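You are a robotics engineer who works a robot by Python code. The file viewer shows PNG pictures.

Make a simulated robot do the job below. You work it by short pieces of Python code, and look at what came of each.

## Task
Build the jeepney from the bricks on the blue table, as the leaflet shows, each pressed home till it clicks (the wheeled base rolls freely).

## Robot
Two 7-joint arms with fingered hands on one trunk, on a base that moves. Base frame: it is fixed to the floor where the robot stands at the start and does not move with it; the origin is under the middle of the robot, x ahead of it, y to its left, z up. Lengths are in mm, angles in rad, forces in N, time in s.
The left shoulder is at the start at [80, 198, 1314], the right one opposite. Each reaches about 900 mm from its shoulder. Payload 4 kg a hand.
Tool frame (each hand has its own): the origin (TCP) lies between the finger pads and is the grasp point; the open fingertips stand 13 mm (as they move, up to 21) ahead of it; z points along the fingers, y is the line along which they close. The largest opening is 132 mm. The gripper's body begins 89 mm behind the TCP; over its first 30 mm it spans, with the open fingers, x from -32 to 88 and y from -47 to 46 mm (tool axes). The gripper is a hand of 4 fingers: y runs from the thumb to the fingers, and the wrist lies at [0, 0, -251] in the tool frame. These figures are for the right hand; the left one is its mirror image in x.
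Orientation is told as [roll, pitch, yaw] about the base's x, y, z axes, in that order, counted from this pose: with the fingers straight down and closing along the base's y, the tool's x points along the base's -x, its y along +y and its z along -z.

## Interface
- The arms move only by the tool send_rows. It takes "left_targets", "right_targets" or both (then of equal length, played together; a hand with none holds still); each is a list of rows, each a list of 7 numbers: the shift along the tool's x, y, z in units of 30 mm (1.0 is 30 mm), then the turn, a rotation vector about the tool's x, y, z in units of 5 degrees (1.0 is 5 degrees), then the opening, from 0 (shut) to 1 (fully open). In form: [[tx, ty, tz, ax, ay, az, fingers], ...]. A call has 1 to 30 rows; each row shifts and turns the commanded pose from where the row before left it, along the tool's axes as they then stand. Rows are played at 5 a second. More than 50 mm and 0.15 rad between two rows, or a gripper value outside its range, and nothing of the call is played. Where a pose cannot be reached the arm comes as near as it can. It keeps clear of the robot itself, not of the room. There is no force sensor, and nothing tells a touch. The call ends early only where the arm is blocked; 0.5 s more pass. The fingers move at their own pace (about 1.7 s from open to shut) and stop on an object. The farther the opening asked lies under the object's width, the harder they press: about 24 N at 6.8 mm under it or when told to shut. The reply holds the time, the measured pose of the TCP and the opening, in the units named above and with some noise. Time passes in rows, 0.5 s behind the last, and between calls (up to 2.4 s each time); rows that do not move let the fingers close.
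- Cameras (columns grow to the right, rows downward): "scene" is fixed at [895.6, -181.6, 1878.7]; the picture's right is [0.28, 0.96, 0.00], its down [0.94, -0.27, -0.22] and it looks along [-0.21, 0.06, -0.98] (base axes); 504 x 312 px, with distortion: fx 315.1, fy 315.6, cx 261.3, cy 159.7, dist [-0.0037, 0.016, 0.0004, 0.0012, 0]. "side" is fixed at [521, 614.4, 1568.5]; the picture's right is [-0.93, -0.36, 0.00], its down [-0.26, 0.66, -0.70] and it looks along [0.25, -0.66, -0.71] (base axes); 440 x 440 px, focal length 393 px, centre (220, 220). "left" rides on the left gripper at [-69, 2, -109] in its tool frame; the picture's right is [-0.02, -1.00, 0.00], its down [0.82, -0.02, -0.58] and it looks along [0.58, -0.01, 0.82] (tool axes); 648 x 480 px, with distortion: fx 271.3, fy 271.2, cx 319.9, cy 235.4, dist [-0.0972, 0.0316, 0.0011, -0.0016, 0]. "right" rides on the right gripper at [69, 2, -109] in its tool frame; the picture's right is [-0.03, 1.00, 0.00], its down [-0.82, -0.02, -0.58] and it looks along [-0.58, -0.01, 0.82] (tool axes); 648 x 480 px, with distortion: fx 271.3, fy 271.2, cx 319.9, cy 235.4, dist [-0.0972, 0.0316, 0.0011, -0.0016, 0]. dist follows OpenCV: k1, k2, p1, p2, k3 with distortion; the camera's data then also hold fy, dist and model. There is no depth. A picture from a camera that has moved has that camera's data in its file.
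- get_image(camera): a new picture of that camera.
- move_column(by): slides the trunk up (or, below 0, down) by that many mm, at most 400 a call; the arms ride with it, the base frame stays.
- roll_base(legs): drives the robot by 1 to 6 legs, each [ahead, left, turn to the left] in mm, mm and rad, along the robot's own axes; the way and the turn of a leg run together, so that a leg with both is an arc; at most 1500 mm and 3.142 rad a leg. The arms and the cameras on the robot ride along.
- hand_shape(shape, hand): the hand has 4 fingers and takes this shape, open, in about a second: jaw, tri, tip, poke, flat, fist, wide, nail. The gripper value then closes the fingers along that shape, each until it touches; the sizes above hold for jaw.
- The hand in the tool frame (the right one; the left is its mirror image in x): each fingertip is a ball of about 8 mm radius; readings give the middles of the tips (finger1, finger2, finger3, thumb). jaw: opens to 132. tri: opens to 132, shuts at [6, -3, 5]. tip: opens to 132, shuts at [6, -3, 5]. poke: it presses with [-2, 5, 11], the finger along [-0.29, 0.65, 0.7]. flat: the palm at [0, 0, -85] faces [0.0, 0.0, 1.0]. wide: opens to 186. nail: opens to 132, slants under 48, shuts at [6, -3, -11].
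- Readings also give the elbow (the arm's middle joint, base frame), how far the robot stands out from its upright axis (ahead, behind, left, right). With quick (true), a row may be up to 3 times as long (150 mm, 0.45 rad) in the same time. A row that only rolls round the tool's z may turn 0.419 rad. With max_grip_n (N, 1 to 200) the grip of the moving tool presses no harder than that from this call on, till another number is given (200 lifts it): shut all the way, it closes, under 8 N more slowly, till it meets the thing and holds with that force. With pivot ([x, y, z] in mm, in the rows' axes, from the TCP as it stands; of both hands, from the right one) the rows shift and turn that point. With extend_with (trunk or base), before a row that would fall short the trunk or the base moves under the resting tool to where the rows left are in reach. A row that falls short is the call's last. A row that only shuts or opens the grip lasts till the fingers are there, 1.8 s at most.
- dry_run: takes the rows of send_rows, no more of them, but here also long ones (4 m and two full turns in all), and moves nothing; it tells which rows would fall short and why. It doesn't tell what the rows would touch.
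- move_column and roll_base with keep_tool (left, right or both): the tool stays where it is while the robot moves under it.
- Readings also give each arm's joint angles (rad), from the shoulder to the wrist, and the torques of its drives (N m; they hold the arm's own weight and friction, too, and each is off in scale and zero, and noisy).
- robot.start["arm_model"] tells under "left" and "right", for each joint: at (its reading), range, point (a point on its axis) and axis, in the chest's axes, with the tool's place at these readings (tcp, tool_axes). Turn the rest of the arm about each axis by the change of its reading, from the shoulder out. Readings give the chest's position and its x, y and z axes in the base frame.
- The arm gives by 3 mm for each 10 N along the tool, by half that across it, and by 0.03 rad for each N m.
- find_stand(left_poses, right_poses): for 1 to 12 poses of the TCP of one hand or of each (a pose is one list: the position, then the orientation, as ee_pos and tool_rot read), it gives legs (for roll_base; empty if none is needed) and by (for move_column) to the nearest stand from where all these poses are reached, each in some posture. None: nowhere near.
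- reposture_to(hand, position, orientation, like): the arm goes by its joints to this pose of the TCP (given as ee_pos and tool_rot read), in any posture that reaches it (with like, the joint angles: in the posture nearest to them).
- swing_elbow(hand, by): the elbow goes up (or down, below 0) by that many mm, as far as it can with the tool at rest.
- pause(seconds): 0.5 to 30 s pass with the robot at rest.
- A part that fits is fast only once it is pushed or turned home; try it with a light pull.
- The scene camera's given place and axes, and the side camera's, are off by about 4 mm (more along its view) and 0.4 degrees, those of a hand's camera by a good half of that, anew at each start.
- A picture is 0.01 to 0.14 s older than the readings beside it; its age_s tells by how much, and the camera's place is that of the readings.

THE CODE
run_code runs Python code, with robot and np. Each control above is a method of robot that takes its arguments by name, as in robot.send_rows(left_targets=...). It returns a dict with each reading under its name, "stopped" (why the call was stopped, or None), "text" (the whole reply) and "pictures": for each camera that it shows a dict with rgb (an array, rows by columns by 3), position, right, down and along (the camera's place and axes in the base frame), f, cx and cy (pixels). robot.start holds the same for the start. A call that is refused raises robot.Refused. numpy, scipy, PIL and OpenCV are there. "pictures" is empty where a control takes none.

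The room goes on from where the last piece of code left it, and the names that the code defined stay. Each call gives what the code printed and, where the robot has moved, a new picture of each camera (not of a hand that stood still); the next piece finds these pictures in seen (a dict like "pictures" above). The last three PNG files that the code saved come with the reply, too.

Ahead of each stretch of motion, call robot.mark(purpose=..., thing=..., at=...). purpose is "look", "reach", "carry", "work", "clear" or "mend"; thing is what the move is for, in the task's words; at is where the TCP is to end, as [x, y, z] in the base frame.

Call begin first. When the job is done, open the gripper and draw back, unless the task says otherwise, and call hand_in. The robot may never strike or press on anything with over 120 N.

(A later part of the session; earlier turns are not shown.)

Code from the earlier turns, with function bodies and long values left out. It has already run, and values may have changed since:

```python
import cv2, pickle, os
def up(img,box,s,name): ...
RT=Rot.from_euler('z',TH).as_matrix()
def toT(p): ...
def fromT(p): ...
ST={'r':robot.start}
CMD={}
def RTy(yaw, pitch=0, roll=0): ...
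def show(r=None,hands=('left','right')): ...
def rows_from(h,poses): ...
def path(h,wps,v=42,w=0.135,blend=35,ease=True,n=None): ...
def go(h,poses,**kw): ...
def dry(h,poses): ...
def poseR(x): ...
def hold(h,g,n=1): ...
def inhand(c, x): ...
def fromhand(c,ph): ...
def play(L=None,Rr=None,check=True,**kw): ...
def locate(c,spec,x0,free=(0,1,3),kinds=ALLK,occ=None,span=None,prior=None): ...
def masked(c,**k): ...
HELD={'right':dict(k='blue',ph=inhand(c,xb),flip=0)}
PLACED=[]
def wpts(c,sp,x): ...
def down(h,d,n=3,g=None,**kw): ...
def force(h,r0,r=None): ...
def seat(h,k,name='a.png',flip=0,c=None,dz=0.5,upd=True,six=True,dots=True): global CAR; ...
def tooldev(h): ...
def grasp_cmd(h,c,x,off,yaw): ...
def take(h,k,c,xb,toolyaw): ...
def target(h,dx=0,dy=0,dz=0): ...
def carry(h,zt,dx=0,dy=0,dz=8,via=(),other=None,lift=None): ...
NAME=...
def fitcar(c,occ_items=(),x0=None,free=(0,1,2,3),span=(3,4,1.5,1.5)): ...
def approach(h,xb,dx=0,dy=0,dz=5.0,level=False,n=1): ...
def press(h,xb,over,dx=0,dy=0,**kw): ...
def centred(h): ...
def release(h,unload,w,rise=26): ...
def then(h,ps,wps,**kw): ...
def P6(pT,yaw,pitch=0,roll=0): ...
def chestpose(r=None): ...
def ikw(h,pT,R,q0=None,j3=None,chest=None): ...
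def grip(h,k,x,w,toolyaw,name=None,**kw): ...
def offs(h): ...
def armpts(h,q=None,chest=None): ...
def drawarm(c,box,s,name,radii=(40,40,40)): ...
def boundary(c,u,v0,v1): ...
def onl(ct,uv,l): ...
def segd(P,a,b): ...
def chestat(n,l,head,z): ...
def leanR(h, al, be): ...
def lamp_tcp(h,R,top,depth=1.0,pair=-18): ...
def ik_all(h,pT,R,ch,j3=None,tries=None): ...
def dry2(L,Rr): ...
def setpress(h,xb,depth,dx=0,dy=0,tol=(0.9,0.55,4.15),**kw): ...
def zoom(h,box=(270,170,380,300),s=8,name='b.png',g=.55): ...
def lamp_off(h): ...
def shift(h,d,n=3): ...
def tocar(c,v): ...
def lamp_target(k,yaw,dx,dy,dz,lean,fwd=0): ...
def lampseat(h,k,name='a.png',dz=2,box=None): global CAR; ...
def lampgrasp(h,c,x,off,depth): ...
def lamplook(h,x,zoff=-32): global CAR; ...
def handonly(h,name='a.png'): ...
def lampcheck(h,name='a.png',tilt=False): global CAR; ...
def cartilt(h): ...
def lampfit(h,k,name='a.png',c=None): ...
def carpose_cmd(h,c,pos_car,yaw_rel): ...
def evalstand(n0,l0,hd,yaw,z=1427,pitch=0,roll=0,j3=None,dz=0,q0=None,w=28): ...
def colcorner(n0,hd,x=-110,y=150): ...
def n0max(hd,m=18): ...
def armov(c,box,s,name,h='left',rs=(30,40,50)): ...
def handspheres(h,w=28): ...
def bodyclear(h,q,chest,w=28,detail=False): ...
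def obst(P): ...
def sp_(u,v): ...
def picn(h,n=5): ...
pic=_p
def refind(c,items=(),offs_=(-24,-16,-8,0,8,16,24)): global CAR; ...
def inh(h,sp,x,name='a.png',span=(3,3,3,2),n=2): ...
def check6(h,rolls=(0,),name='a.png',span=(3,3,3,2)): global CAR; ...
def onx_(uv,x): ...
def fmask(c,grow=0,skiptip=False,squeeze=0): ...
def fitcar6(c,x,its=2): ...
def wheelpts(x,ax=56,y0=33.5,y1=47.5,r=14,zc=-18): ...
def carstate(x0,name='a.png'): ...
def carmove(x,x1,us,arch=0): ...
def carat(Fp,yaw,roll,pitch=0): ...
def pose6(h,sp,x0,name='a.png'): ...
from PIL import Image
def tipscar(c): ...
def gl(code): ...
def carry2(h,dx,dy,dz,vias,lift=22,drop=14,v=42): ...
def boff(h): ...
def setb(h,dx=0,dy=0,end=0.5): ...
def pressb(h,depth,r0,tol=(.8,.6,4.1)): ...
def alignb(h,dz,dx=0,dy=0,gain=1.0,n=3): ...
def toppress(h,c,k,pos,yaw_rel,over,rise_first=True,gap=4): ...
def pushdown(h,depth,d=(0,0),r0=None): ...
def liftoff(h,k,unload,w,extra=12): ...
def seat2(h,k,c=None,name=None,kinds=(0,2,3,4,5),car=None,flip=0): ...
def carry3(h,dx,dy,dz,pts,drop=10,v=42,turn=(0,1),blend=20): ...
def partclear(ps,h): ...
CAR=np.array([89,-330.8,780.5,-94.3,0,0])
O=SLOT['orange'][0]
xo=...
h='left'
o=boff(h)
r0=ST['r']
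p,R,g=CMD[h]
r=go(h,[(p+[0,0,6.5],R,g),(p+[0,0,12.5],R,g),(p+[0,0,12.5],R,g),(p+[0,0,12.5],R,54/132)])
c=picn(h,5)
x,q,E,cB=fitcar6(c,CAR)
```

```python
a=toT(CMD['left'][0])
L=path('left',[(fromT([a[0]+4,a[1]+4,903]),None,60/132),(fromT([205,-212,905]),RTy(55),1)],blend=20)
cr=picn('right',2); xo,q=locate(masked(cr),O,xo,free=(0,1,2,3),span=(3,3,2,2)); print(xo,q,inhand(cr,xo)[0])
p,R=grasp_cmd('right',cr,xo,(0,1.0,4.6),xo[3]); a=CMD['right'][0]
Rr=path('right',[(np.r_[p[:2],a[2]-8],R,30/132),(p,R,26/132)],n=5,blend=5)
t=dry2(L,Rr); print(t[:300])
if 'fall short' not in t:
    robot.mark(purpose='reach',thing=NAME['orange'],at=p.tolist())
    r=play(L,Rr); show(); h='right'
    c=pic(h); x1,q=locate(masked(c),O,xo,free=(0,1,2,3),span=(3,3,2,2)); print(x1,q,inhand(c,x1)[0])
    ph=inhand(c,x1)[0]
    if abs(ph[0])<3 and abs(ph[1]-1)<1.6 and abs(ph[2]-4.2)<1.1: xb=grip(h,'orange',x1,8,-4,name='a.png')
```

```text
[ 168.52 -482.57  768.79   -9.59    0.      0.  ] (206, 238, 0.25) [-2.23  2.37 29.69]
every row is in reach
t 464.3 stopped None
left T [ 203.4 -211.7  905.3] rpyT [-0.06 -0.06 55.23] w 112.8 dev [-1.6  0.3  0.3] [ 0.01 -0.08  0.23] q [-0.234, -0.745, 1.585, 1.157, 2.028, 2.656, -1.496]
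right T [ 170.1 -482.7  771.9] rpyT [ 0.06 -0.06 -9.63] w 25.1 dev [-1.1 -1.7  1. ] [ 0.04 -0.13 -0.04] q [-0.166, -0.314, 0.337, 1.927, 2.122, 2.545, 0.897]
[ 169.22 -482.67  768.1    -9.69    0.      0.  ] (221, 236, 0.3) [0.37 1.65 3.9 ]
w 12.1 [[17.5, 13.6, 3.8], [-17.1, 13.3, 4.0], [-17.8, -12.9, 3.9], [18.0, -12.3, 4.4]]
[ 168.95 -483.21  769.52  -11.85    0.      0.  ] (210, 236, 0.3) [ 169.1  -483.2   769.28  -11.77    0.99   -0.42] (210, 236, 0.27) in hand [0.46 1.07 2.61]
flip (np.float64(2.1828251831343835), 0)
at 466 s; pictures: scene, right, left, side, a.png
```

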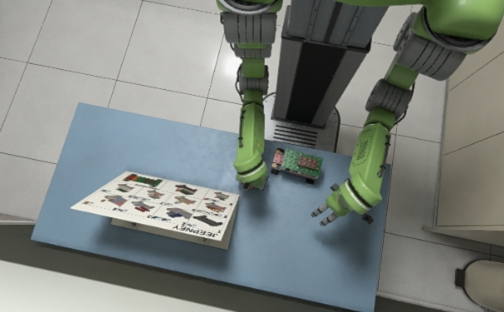

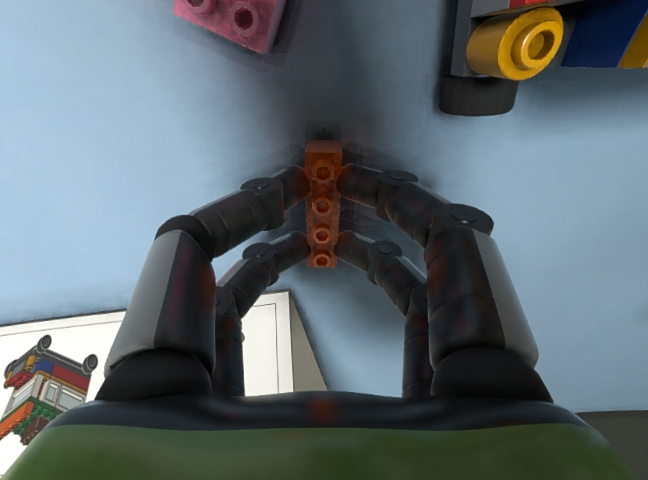

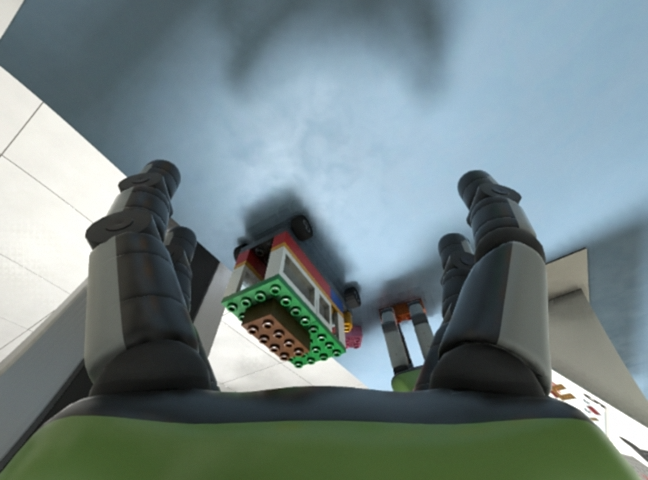

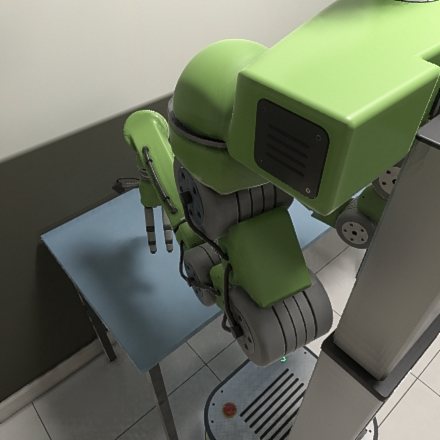

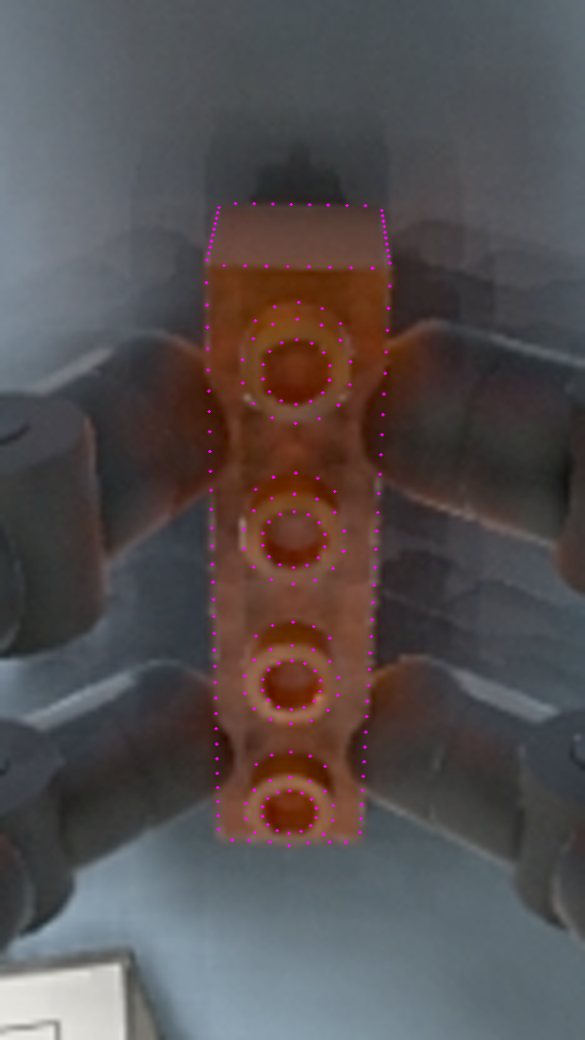

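```python
ps=carry3(h,0,0,9,[[168,-481,812],[146,-452,887]],drop=8,v=38,turn=(0,.92),blend=25)
print(partclear(ps,h)); t=dry(h,ps); print(t[:300])
if 'every' in t and all(z>78 or x0_>56 or y0>38 for x0_,x1_,y0,y1,z in partclear(ps,h)):
    robot.mark(purpose='carry',thing=NAME['orange'],at=ps[-1][0].tolist())
    r=go(h,ps+[ps[-1]]); show(hands=[h])
    c=pic(h); refind(c,[(O,fromhand(c,HELD[h]['ph']))],offs_=(-8,0,8)); xb=check6(h)
```

```text
[(117, 142, 56, 122, np.float64(-12.0)), (113, 137, 51, 117, np.float64(20.4)), (104, 126, 42, 107, np.float64(50.9)), (92, 112, 30, 95, np.float64(77.6)), (72, 91, 10, 75, np.float64(86.1)), (49, 67, -14, 51, np.float64(86.8)), (34, 50, -30, 34, np.float64(87.1)), (32, 48, -32, 32, np.float64(79.4))]
every row is in reach
right fingertips at the last pose, as now bent (base frame): [[686.0, -23.0, 879.0], [717.0, -41.0, 879.0], [704.0, -64.0, 879.0], [673.0, -45.0, 878.0]]
t 467.9 stopped None
right T [  85.5 -388.6  882.5] rpyT [ 0.11 -0.06 -2.12] w 12.1 dev [-1.8 -2.8  1.4] [ 0.05 -0.19 -0.3 ] q [-0.621, -0.911, 1.246, 1.716, 1.895, 2.81, 0.995]
refind [(1.1, 0), (0.44, -8), (0.38, 8)] [  90.37 -344.92  780.56  -93.89]
part [  84.81 -388.54  879.86   -3.77    0.76   -0.01] (195, 236, 0.21) in hand [0.44 1.29 2.73] | car [  90.36 -344.92  780.55  -93.89] (752, 1482, 0.21)
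BOTTOM OFF x 3.67 y -2.83 up 9.69 yaw 0.12 roll 0.8 pitch -0.0
at 468 s; pictures: scene, right, side, a.png
```

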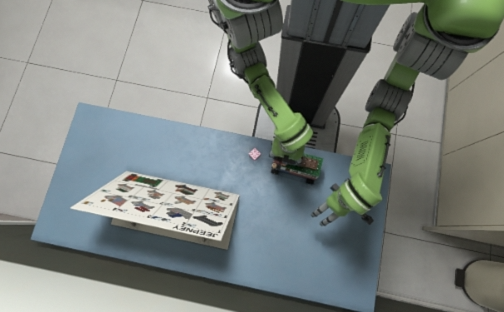

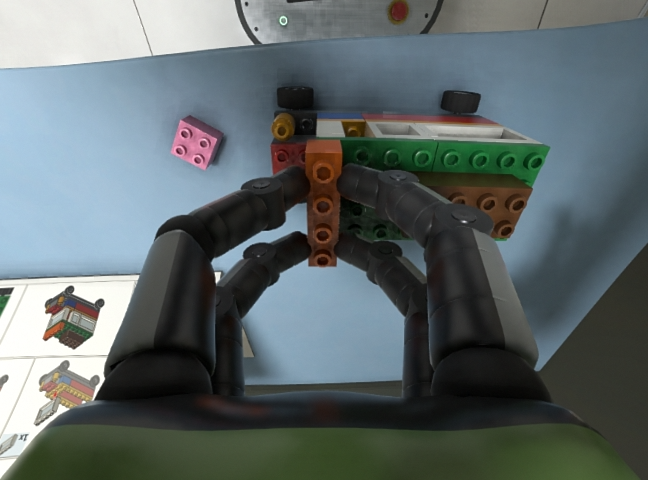

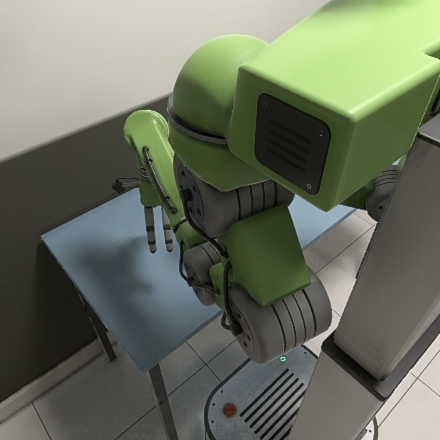

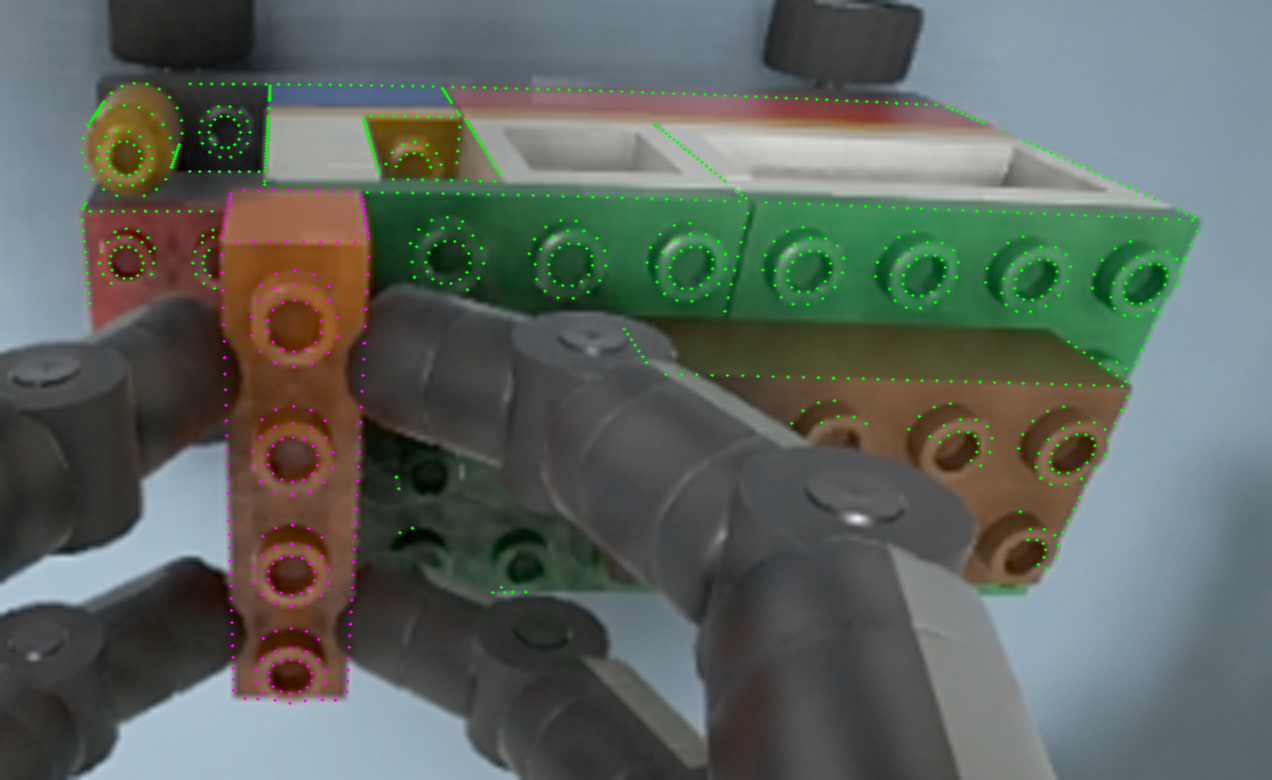

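```python
r=alignb(h,5.8,dx=1.3,dy=-0.8,gain=.7,n=4); xb=check6(h); show(hands=[h])
```

```text
part [  88.26 -384.2   874.85   -3.83    0.38   -0.11] (194, 236, 0.22) in hand [0.35 1.3  2.86] | car [  91.46 -343.18  779.61  -93.97] (792, 1508, 0.21)
BOTTOM OFF x 0.91 y -0.62 up 5.69 yaw 0.14 roll 0.4 pitch -0.1
t 468.8 stopped None
right T [  90.3 -386.1  878.9] rpyT [-0.34  0.06 -2.12] w 12.1 dev [ 0.8 -2.8  1.7] [ 0.13 -0.21 -0.22] q [-0.632, -0.887, 1.236, 1.696, 1.89, 2.808, 1.005]
at 469 s; pictures: scene, right, side, a.png
```

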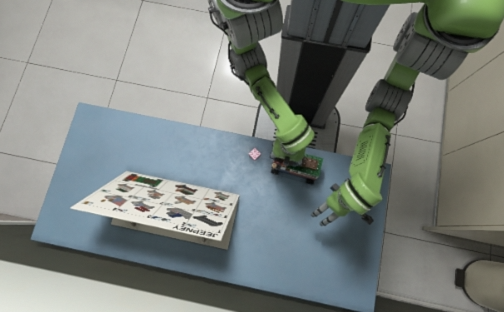

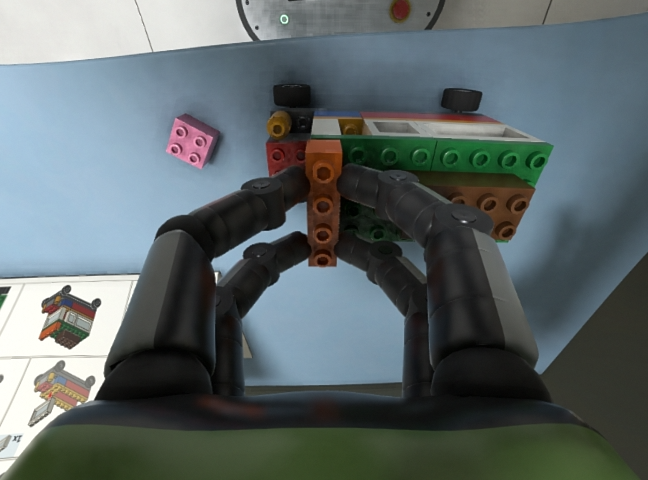

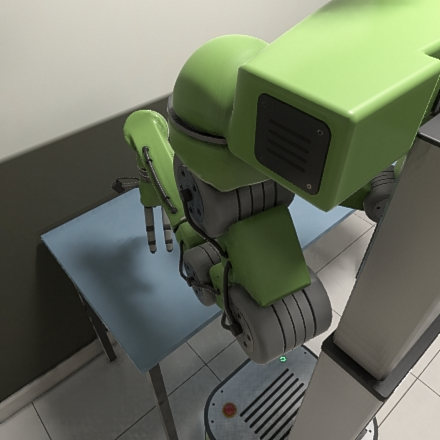

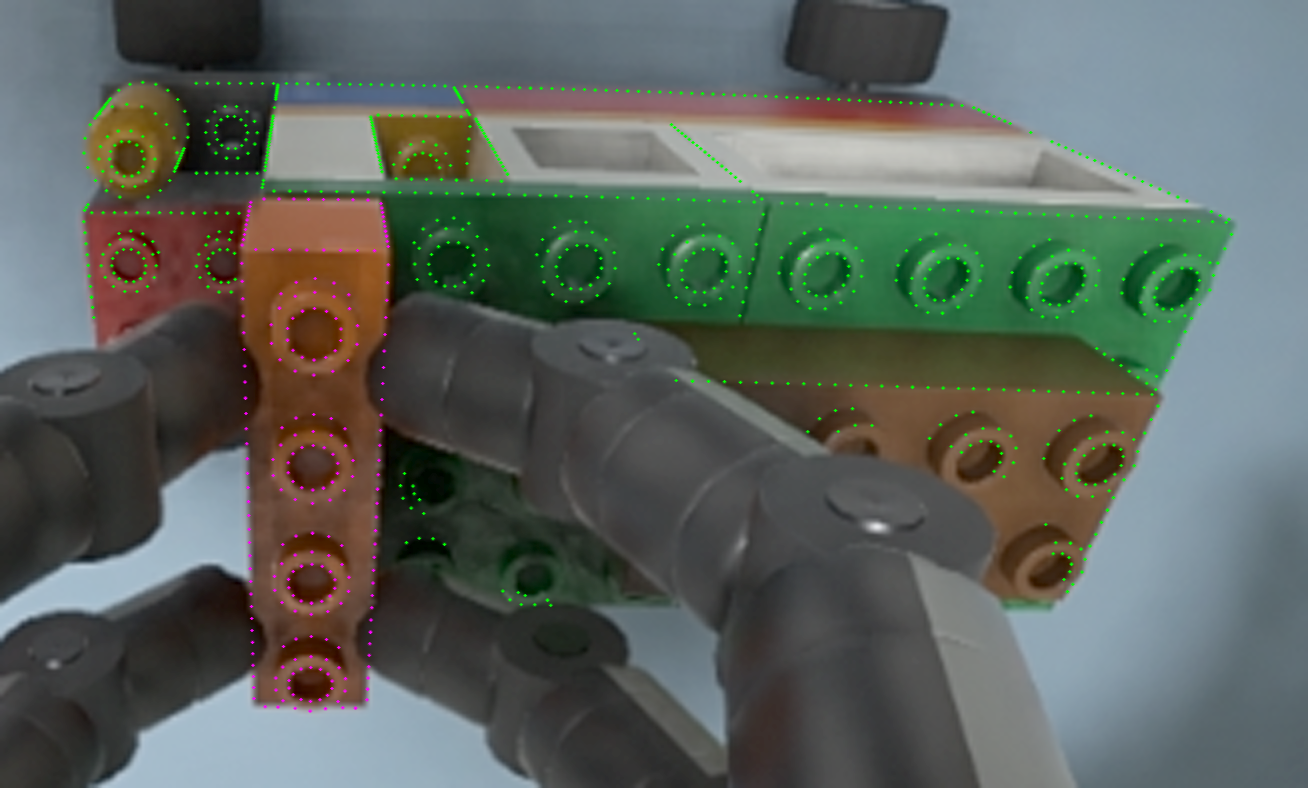

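```python
p,R,g=CMD[h]; q=p+RT@poseR(CAR)@[-.8,.55,-.5]
robot.mark(purpose='work',thing=NAME['orange'],at=(q-[0,0,5.2]).tolist())
r=go(h,[(q,R,g),(q,R,g)]); xb=check6(h,name=None); o=boff(h); r0=ST['r']
if abs(o[0])<.7 and abs(o[1])<.7:
    r=shift(h,[-o[0]*.5,-o[1]*.5,-(o[2]-1.2)]); print('F',force(h,r0)); xb=check6(h); centred(h)
```

```text
part [  88.51 -384.02  876.51   -3.83    0.18    0.06] (194, 236, 0.22) in hand [0.55 1.29 2.56] | car [  91.25 -344.12  781.15  -93.94] (799, 1520, 0.22)
BOTTOM OFF x -0.09 y -0.27 up 5.77 yaw 0.11 roll 0.2 pitch 0.1
F 4.5
part [  88.18 -382.91  873.88   -3.8     0.56    0.55] (195, 236, 0.24) in hand [0.69 1.39 2.12] | car [  90.8  -343.23  780.85  -94.  ] (804, 1512, 0.22)
BOTTOM OFF x -0.42 y -0.28 up 3.43 yaw 0.20 roll 0.6 pitch 0.6
up if centred 3.29
at 470 s; pictures: scene, side, a.png
```

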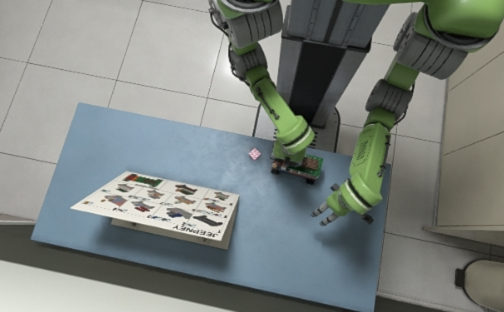

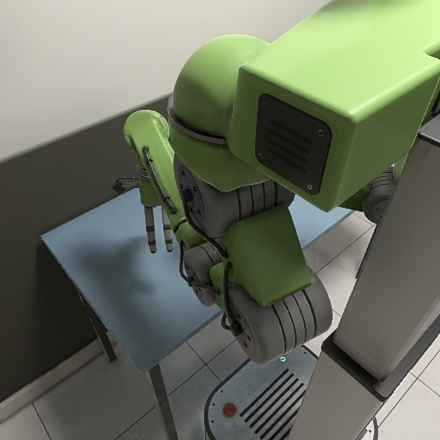

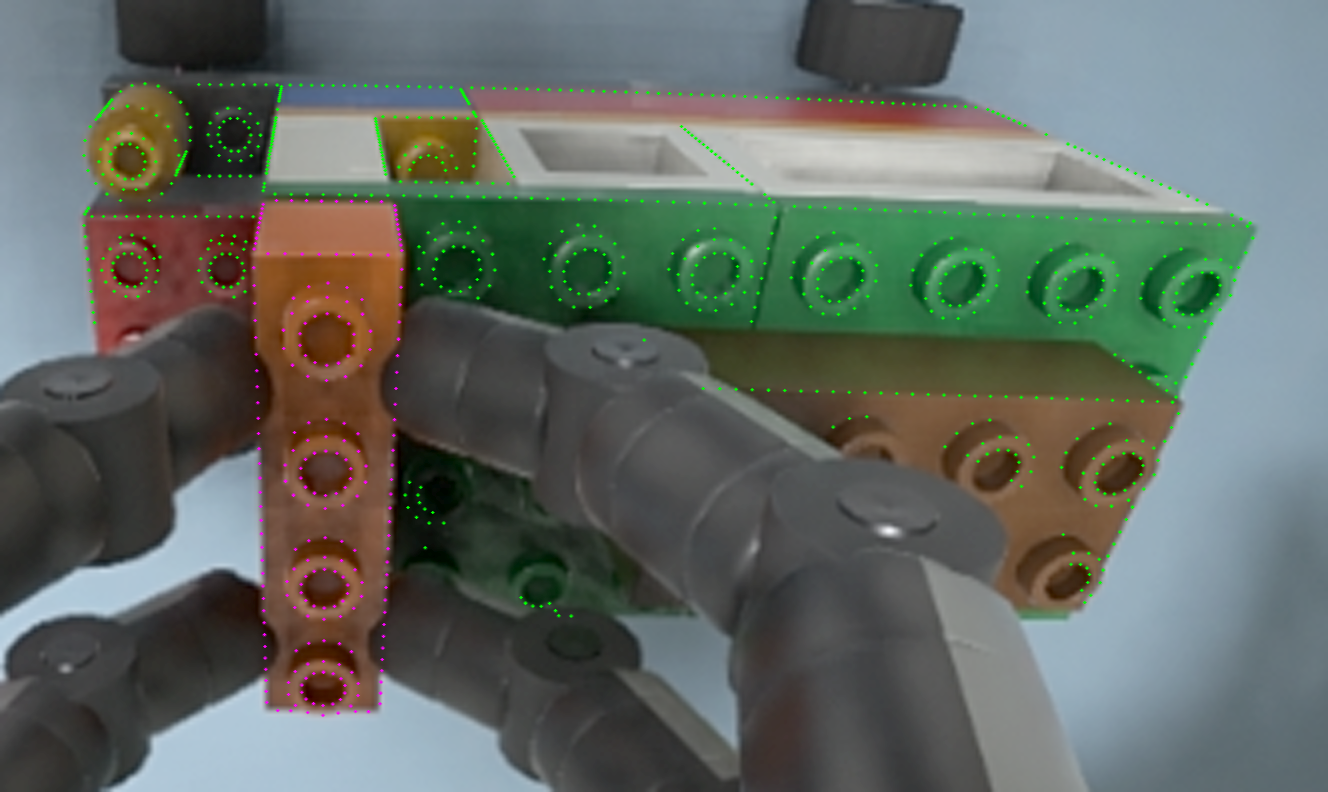

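```python
p,R,g=CMD[h]
r=go(h,[(p-[0,0,d],R,g) for d in (4,8,12,12)]); print('F',force(h,r0),r[h+'_fingertips']); xb=check6(h,span=(3,3,6,2)); centred(h); print(tipscar(HELD[h]['c']))
```

```text
F 21.2 [[17.5, 13.6, 3.8], [-18.2, 11.8, 4.3], [-17.8, -12.9, 3.9], [18.2, -11.7, 3.1]]
part [  88.2  -382.59  870.75   -3.73    0.16    0.24] (189, 236, 0.23) in hand [0.67 1.34 0.86] | car [  90.81 -342.95  780.93  -93.96] (772, 1501, 0.22)
BOTTOM OFF x -0.32 y -0.21 up 0.22 yaw 0.23 roll 0.2 pitch 0.2
up if centred 0.03
[[28.1, -17.3, 86.8], [28.6, 18.4, 86.5], [53.3, 18.8, 86.9], [53.4, -17.2, 87.5]]
at 471 s; pictures: scene, right, side, a.png
```

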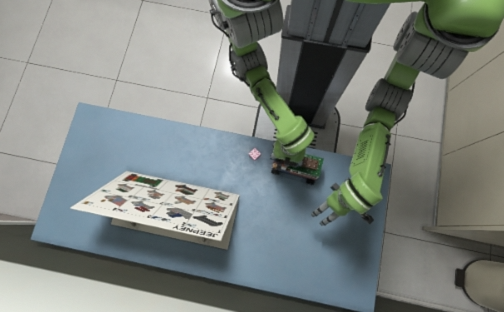

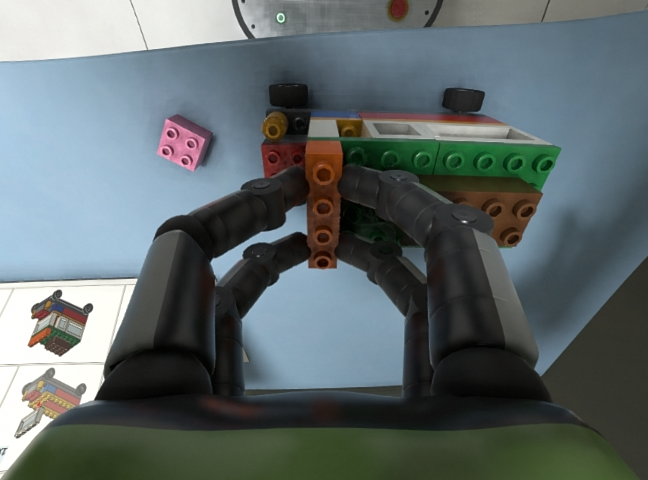

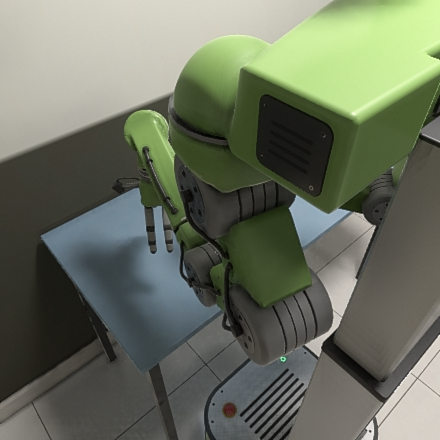

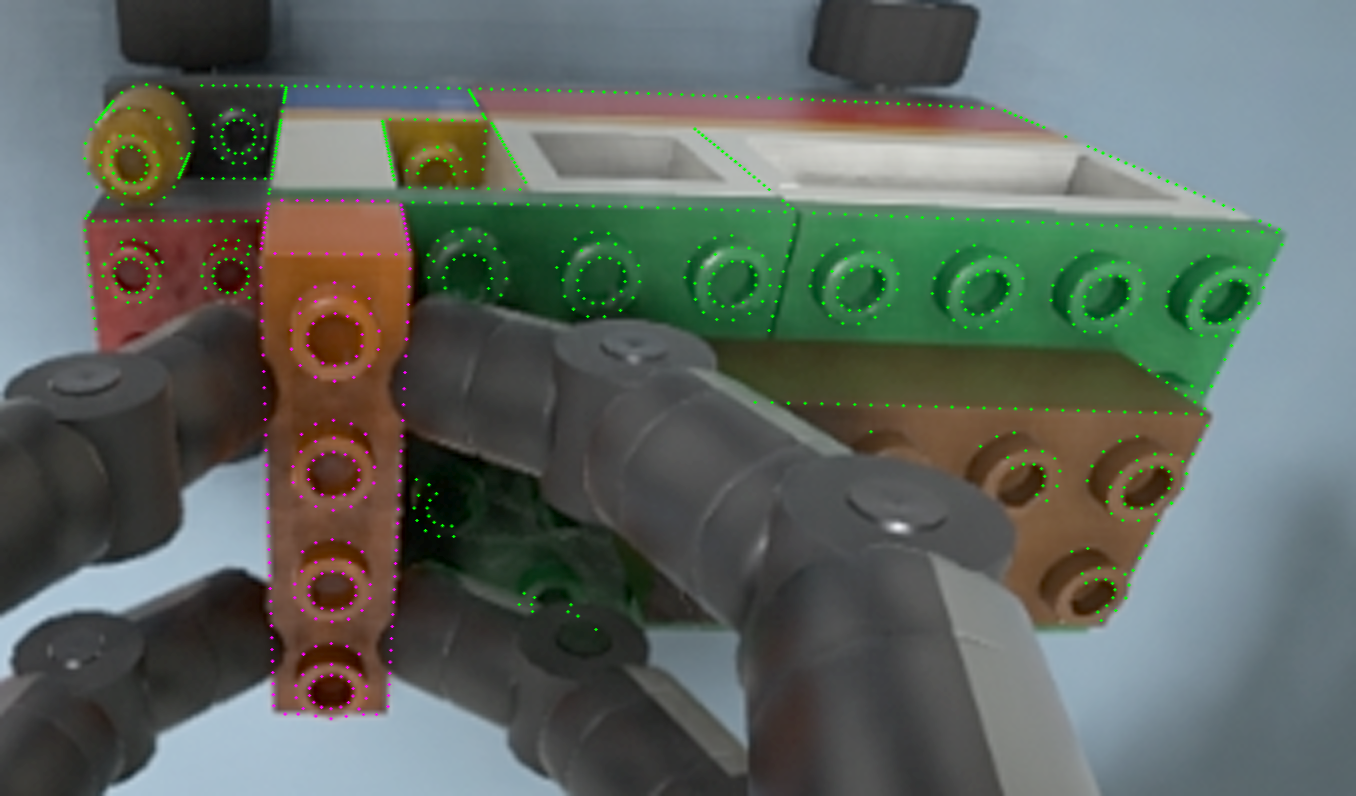

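```python
import inspect
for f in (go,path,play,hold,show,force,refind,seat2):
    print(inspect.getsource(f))
print(CMD['right'], toT(CMD['right'][0]))
print(NAME, PLACED, CAR)
print(type(c))
```

```text
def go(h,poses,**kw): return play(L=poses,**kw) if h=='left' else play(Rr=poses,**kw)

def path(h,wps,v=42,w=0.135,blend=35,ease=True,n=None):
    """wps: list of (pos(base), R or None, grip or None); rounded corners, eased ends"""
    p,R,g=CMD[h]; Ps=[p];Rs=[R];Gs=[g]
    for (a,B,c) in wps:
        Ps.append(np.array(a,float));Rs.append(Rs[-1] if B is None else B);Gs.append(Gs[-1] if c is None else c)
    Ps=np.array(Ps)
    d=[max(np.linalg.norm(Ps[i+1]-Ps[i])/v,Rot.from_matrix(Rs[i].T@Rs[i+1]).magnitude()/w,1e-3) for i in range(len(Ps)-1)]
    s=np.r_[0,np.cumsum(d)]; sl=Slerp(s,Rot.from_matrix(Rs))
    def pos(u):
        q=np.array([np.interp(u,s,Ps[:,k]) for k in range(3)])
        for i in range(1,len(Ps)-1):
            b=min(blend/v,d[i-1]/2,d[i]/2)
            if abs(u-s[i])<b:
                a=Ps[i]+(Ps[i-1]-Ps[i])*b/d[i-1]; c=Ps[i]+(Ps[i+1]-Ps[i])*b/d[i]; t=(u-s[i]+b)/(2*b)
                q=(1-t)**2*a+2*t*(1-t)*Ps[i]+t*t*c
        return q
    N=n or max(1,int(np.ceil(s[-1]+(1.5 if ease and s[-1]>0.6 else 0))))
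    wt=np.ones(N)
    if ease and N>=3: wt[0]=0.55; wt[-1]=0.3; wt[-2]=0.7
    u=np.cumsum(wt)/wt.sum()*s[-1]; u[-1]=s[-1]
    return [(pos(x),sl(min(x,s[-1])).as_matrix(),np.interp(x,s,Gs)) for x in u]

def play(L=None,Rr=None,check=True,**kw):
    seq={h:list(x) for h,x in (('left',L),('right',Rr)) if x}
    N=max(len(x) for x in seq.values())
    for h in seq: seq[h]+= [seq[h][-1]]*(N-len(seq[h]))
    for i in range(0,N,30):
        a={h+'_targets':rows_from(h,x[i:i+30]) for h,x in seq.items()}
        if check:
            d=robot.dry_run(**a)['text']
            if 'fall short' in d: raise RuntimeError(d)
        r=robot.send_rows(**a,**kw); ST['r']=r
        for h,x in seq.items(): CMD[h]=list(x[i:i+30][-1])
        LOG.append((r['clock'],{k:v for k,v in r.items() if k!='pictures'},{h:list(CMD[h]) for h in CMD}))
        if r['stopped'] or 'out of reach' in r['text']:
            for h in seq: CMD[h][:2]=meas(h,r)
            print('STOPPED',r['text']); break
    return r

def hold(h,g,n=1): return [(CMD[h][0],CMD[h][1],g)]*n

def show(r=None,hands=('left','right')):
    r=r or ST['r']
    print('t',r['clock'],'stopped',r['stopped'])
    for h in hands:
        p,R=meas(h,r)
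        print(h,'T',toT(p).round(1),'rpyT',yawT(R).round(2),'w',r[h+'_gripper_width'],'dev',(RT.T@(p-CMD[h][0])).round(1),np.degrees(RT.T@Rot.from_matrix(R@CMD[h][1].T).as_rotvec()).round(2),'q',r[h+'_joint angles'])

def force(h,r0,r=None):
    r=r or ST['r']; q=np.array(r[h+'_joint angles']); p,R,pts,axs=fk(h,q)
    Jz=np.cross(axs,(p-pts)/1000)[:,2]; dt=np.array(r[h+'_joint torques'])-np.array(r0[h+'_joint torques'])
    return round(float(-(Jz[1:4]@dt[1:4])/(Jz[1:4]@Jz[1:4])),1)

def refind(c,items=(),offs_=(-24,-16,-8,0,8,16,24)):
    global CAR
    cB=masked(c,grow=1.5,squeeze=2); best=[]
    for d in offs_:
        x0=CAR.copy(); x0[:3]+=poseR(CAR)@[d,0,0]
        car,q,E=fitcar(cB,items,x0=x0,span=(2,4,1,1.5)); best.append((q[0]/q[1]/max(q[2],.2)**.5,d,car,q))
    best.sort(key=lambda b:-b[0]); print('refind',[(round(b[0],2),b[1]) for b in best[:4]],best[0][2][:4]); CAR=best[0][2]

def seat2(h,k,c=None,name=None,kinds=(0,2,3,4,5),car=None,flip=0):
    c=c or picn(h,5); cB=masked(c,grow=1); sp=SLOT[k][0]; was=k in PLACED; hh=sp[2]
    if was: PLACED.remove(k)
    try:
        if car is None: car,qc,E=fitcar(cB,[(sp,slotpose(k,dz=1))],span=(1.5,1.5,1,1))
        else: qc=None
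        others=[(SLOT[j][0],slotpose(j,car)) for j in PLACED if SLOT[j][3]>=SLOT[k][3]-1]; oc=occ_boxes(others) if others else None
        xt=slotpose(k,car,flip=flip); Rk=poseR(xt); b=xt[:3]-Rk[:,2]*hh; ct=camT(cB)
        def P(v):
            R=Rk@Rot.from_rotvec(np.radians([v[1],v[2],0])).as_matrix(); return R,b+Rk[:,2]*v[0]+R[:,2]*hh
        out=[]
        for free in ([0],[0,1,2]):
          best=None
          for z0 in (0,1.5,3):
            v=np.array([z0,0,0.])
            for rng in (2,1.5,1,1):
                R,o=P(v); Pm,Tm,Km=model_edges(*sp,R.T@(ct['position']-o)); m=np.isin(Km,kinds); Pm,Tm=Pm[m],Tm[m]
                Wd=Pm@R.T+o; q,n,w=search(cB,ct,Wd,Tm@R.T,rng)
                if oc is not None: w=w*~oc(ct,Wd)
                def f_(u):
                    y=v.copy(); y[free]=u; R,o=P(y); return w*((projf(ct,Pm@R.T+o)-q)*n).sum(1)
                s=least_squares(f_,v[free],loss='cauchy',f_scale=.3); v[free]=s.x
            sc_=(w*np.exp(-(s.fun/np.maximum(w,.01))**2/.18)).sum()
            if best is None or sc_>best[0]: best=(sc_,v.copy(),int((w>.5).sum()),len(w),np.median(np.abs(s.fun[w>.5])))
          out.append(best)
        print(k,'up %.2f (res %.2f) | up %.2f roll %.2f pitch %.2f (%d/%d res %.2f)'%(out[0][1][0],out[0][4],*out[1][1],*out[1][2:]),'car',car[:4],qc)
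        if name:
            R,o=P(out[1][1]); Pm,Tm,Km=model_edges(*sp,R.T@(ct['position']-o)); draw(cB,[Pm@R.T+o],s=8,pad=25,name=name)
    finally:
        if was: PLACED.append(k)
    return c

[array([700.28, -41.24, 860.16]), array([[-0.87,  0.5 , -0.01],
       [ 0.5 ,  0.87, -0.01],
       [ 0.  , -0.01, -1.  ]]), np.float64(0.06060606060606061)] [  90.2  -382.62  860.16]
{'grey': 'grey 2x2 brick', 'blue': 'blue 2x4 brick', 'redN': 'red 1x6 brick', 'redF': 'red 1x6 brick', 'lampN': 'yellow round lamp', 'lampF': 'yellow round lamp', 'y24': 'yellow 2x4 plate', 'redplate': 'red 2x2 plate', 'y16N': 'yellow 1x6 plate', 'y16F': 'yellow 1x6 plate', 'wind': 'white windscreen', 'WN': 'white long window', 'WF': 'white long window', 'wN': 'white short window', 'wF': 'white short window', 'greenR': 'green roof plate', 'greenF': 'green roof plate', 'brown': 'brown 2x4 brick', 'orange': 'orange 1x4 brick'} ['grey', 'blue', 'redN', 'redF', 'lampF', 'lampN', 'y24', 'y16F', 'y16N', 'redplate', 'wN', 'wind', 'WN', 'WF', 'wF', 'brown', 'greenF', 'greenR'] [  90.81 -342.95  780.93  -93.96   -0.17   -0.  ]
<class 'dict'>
at 471 s; pictures: none, as the robot has not moved
```

```python
show(hands=('right',))
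h='right'
p0,R0_,g0=CMD[h]
robot.mark(purpose='clear',thing=NAME['orange'],at=[float(x) for x in fromT(np.array([150,-500,905.]))])
rows=[(p0+[0,0,4.5],R0_,g0),(p0+[0,0,9],R0_,g0),(p0+[0,0,9],R0_,g0),(p0+[0,0,9],R0_,25.5/132)]
r=go(h,rows); show(hands=('right',))
print([k for k in r if 'right' in k])
print(r['text'][:1500])
PLACED.append('orange')
c=picn(h,5); refind(c); seat2('right','orange',c)
```

```text
t 471.3 stopped None
right T [  89.1 -382.2  871.7] rpyT [ 0.17 -0.06 -2.01] w 13.6 dev [-1.1  0.4 11.5] [ 0.64 -0.34 -0.1 ] q [-0.63, -0.843, 1.171, 1.714, 1.916, 2.786, 1.023]
t 473.3 stopped None
right T [  89.  -384.3  870.1] rpyT [-0.17  0.29 -2.12] w 24.0 dev [-1.2 -1.7  0.9] [ 0.31  0.02 -0.22] q [-0.632, -0.853, 1.189, 1.703, 1.906, 2.796, 1.016]
['right_ee_pos', 'right_tool_rot', 'right_gripper_width', 'right_shape', 'right_fingertips', 'right_joint angles', 'right_joint torques', 'right_elbow', "right joints allow a turn about the tool's z of"]
clock: 473.3
left_ee_pos: [882.9, 56.8, 904.6]
left_tool_rot: [0.0, 0.0, 0.471]
left_gripper_width: 131.4
left_shape: jaw
left_fingertips: [[-18.1, 74.3, 6.2], [18.1, 73.6, 4.2], [18.0, -74.0, 5.1], [-17.8, -73.9, 5.0]]
left_joint angles: [-0.236, -0.723, 1.548, 1.176, 2.023, 2.662, -1.508]
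left_joint torques: [0.84, 5.7, 14.39, 8.73, 0.04, -0.09, -0.08]
left_elbow: [657.4, 248.3, 1062.5]
right_ee_pos: [698.4, -42.2, 870.1]
right_tool_rot: [-0.003, 0.005, -0.525]
right_gripper_width: 24.0
right_shape: jaw
right_fingertips: [[18.4, 20.0, 5.7], [-17.5, 20.3, 4.4], [-18.3, -22.1, 4.7], [17.9, -20.2, 5.8]]
right_joint angles: [-0.632, -0.853, 1.189, 1.703, 1.906, 2.796, 1.016]
right_joint torques: [-0.26, 3.15, 9.38, 6.7, 0.18, 0.08, 0.02]
right_elbow: [414.7, -86.4, 1017.8]
right joints allow a turn about the tool's z of: [1.92, -4.363]
trunk travel left (down, up): [-680.0, 160.0]
robot x, y, heading: [469.0, 129.2, -0.475]
stands out: [484.0, 275.0, 289.0, 354.0]
chest position: [470.8, 130.9, 1273.4]
chest axes: [[0.8892, -0.4574, -0.0008], [0.4574, 0.8892, 0.0], [0.0007, -0.0003, 1.0]]
refind [(1.21, 0), (0.67, -16), (0.63, 16), (0.51, 8)] [  91.2  -343.88  778.34  -93.89]
orange up -0.03 (res 0.31) | up 0.00 roll -0.54 pitch 0.00 (218/228 res 0.23) car [  91.18 -343.9   778.43  -93.89] (783, 1500, 0.22)
at 473 s; pictures: scene, right, side
```

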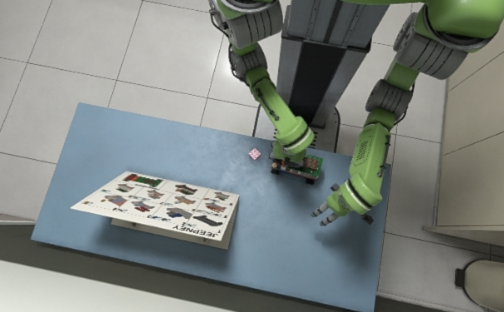

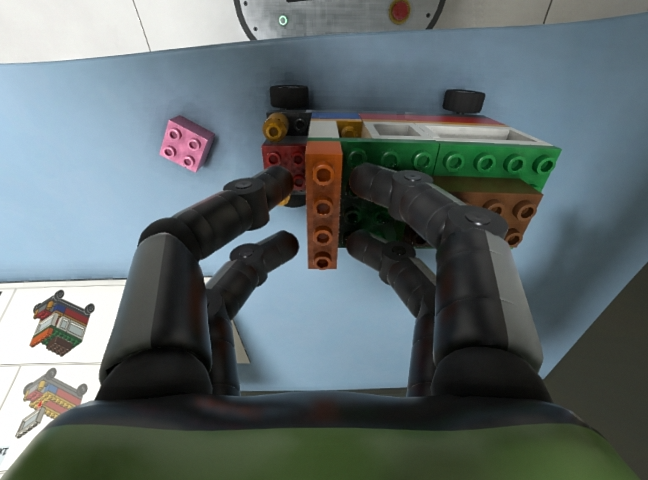

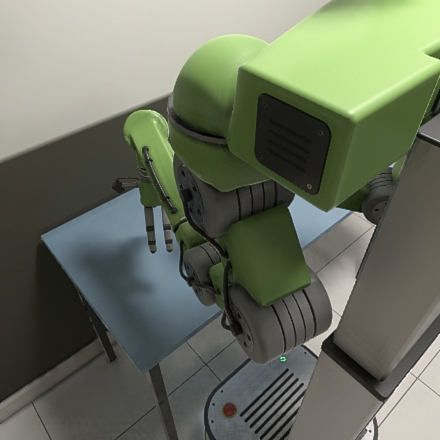

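```python
p0,R0_,g0=CMD[h]; t0=toT(p0)
wps=[(fromT(np.array([t0[0],t0[1],895.])),None,g0),(fromT(np.array([t0[0],t0[1]-3,920.])),None,g0+0.03),(fromT(np.array([135,-490,925.])),None,1.0)]
robot.mark(purpose='clear',thing=NAME['orange'],at=[float(x) for x in wps[-1][0]])
P_=path(h,wps,v=30,blend=20)
for p,R,g in P_: print(toT(p).round(1),round(g*132))
print(robot.dry_run(right_targets=rows_from(h,P_))['text'])
```

```text
[  90.2 -382.6  885.5] 26
[  90.6 -385.9  913.9] 29
[  99.9 -408.3  921.1] 52
[ 111.6 -435.5  922.4] 78
[ 123.3 -462.8  923.7] 105
[ 131.5 -481.8  924.6] 124
[ 135. -490.  925.] 132
every row is in reach
right fingertips at the last pose, as now bent (base frame): [[682.0, -131.0, 921.0], [713.0, -150.0, 921.0], [692.0, -186.0, 921.0], [662.0, -167.0, 920.0]]
at 473 s; pictures: scene, side
```

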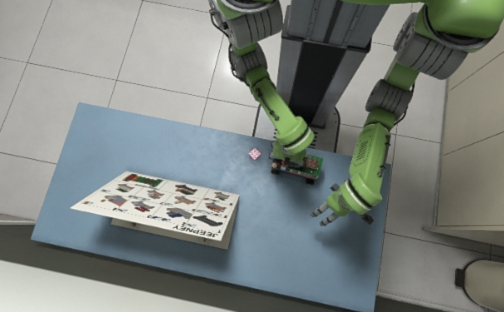

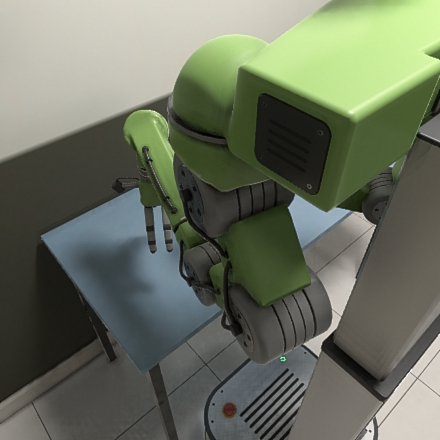

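```python
r=go(h,P_); show()
cR=picn('right',5); cL=picn('left',5)
```

```text
t 475.2 stopped None
left T [ 205.6 -210.5  904.4] rpyT [ 0.    0.   54.95] w 131.4 dev [ 0.6  1.5 -0.6] [-0.    0.   -0.05] q [-0.236, -0.726, 1.557, 1.171, 2.018, 2.669, -1.513]
right T [ 132.4 -491.4  926.8] rpyT [-0.17  0.29 -2.06] w 87.0 dev [-2.6 -1.4  1.8] [ 0.31  0.02 -0.16] q [-0.161, -1.119, 1.62, 1.548, 1.862, 2.841, 0.503]
at 476 s; pictures: scene, right, side
```

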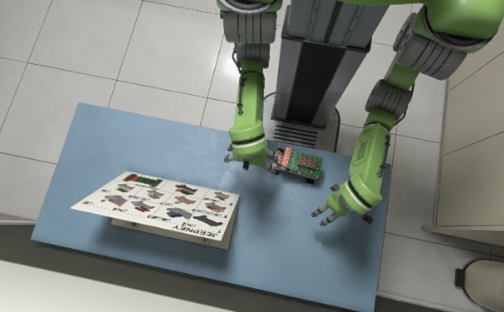

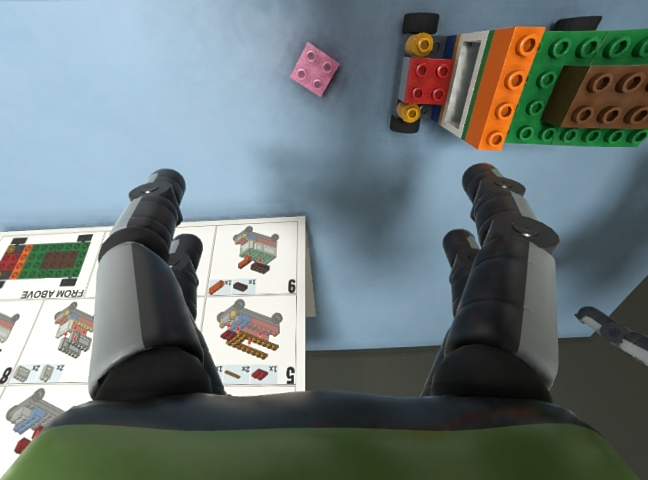

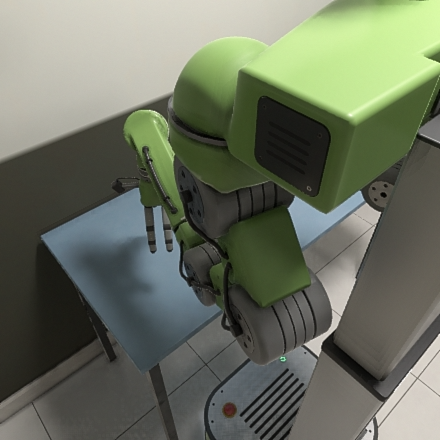

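```python
cR=picn('right',6); cL=picn('left',6)
Image.fromarray(cL['rgb']).resize((1296,960),Image.BICUBIC).save('fin_left.png')
up(cR['rgb'],(370,0,648,170),4,'fin_right.png')
im=cR['rgb'][215:400,0:320]; im=cv2.resize(im[::-1,::-1],None,fx=4,fy=4,interpolation=cv2.INTER_CUBIC); Image.fromarray(im).save('fin_leaf.png')
for c_ in (cR,cL):
    x,q,E,cB=fitcar6(c_,CAR); print(x.round(2),q)
```

```text
[  92.26 -343.72  779.88  -93.96   -0.04    0.01] (1300, 1667, 0.22)
[  86.54 -346.8   776.45  -93.61   -1.59   -0.95] (1064, 1586, 0.41)
at 476 s; pictures: fin_left.png, fin_right.png, fin_leaf.png
```

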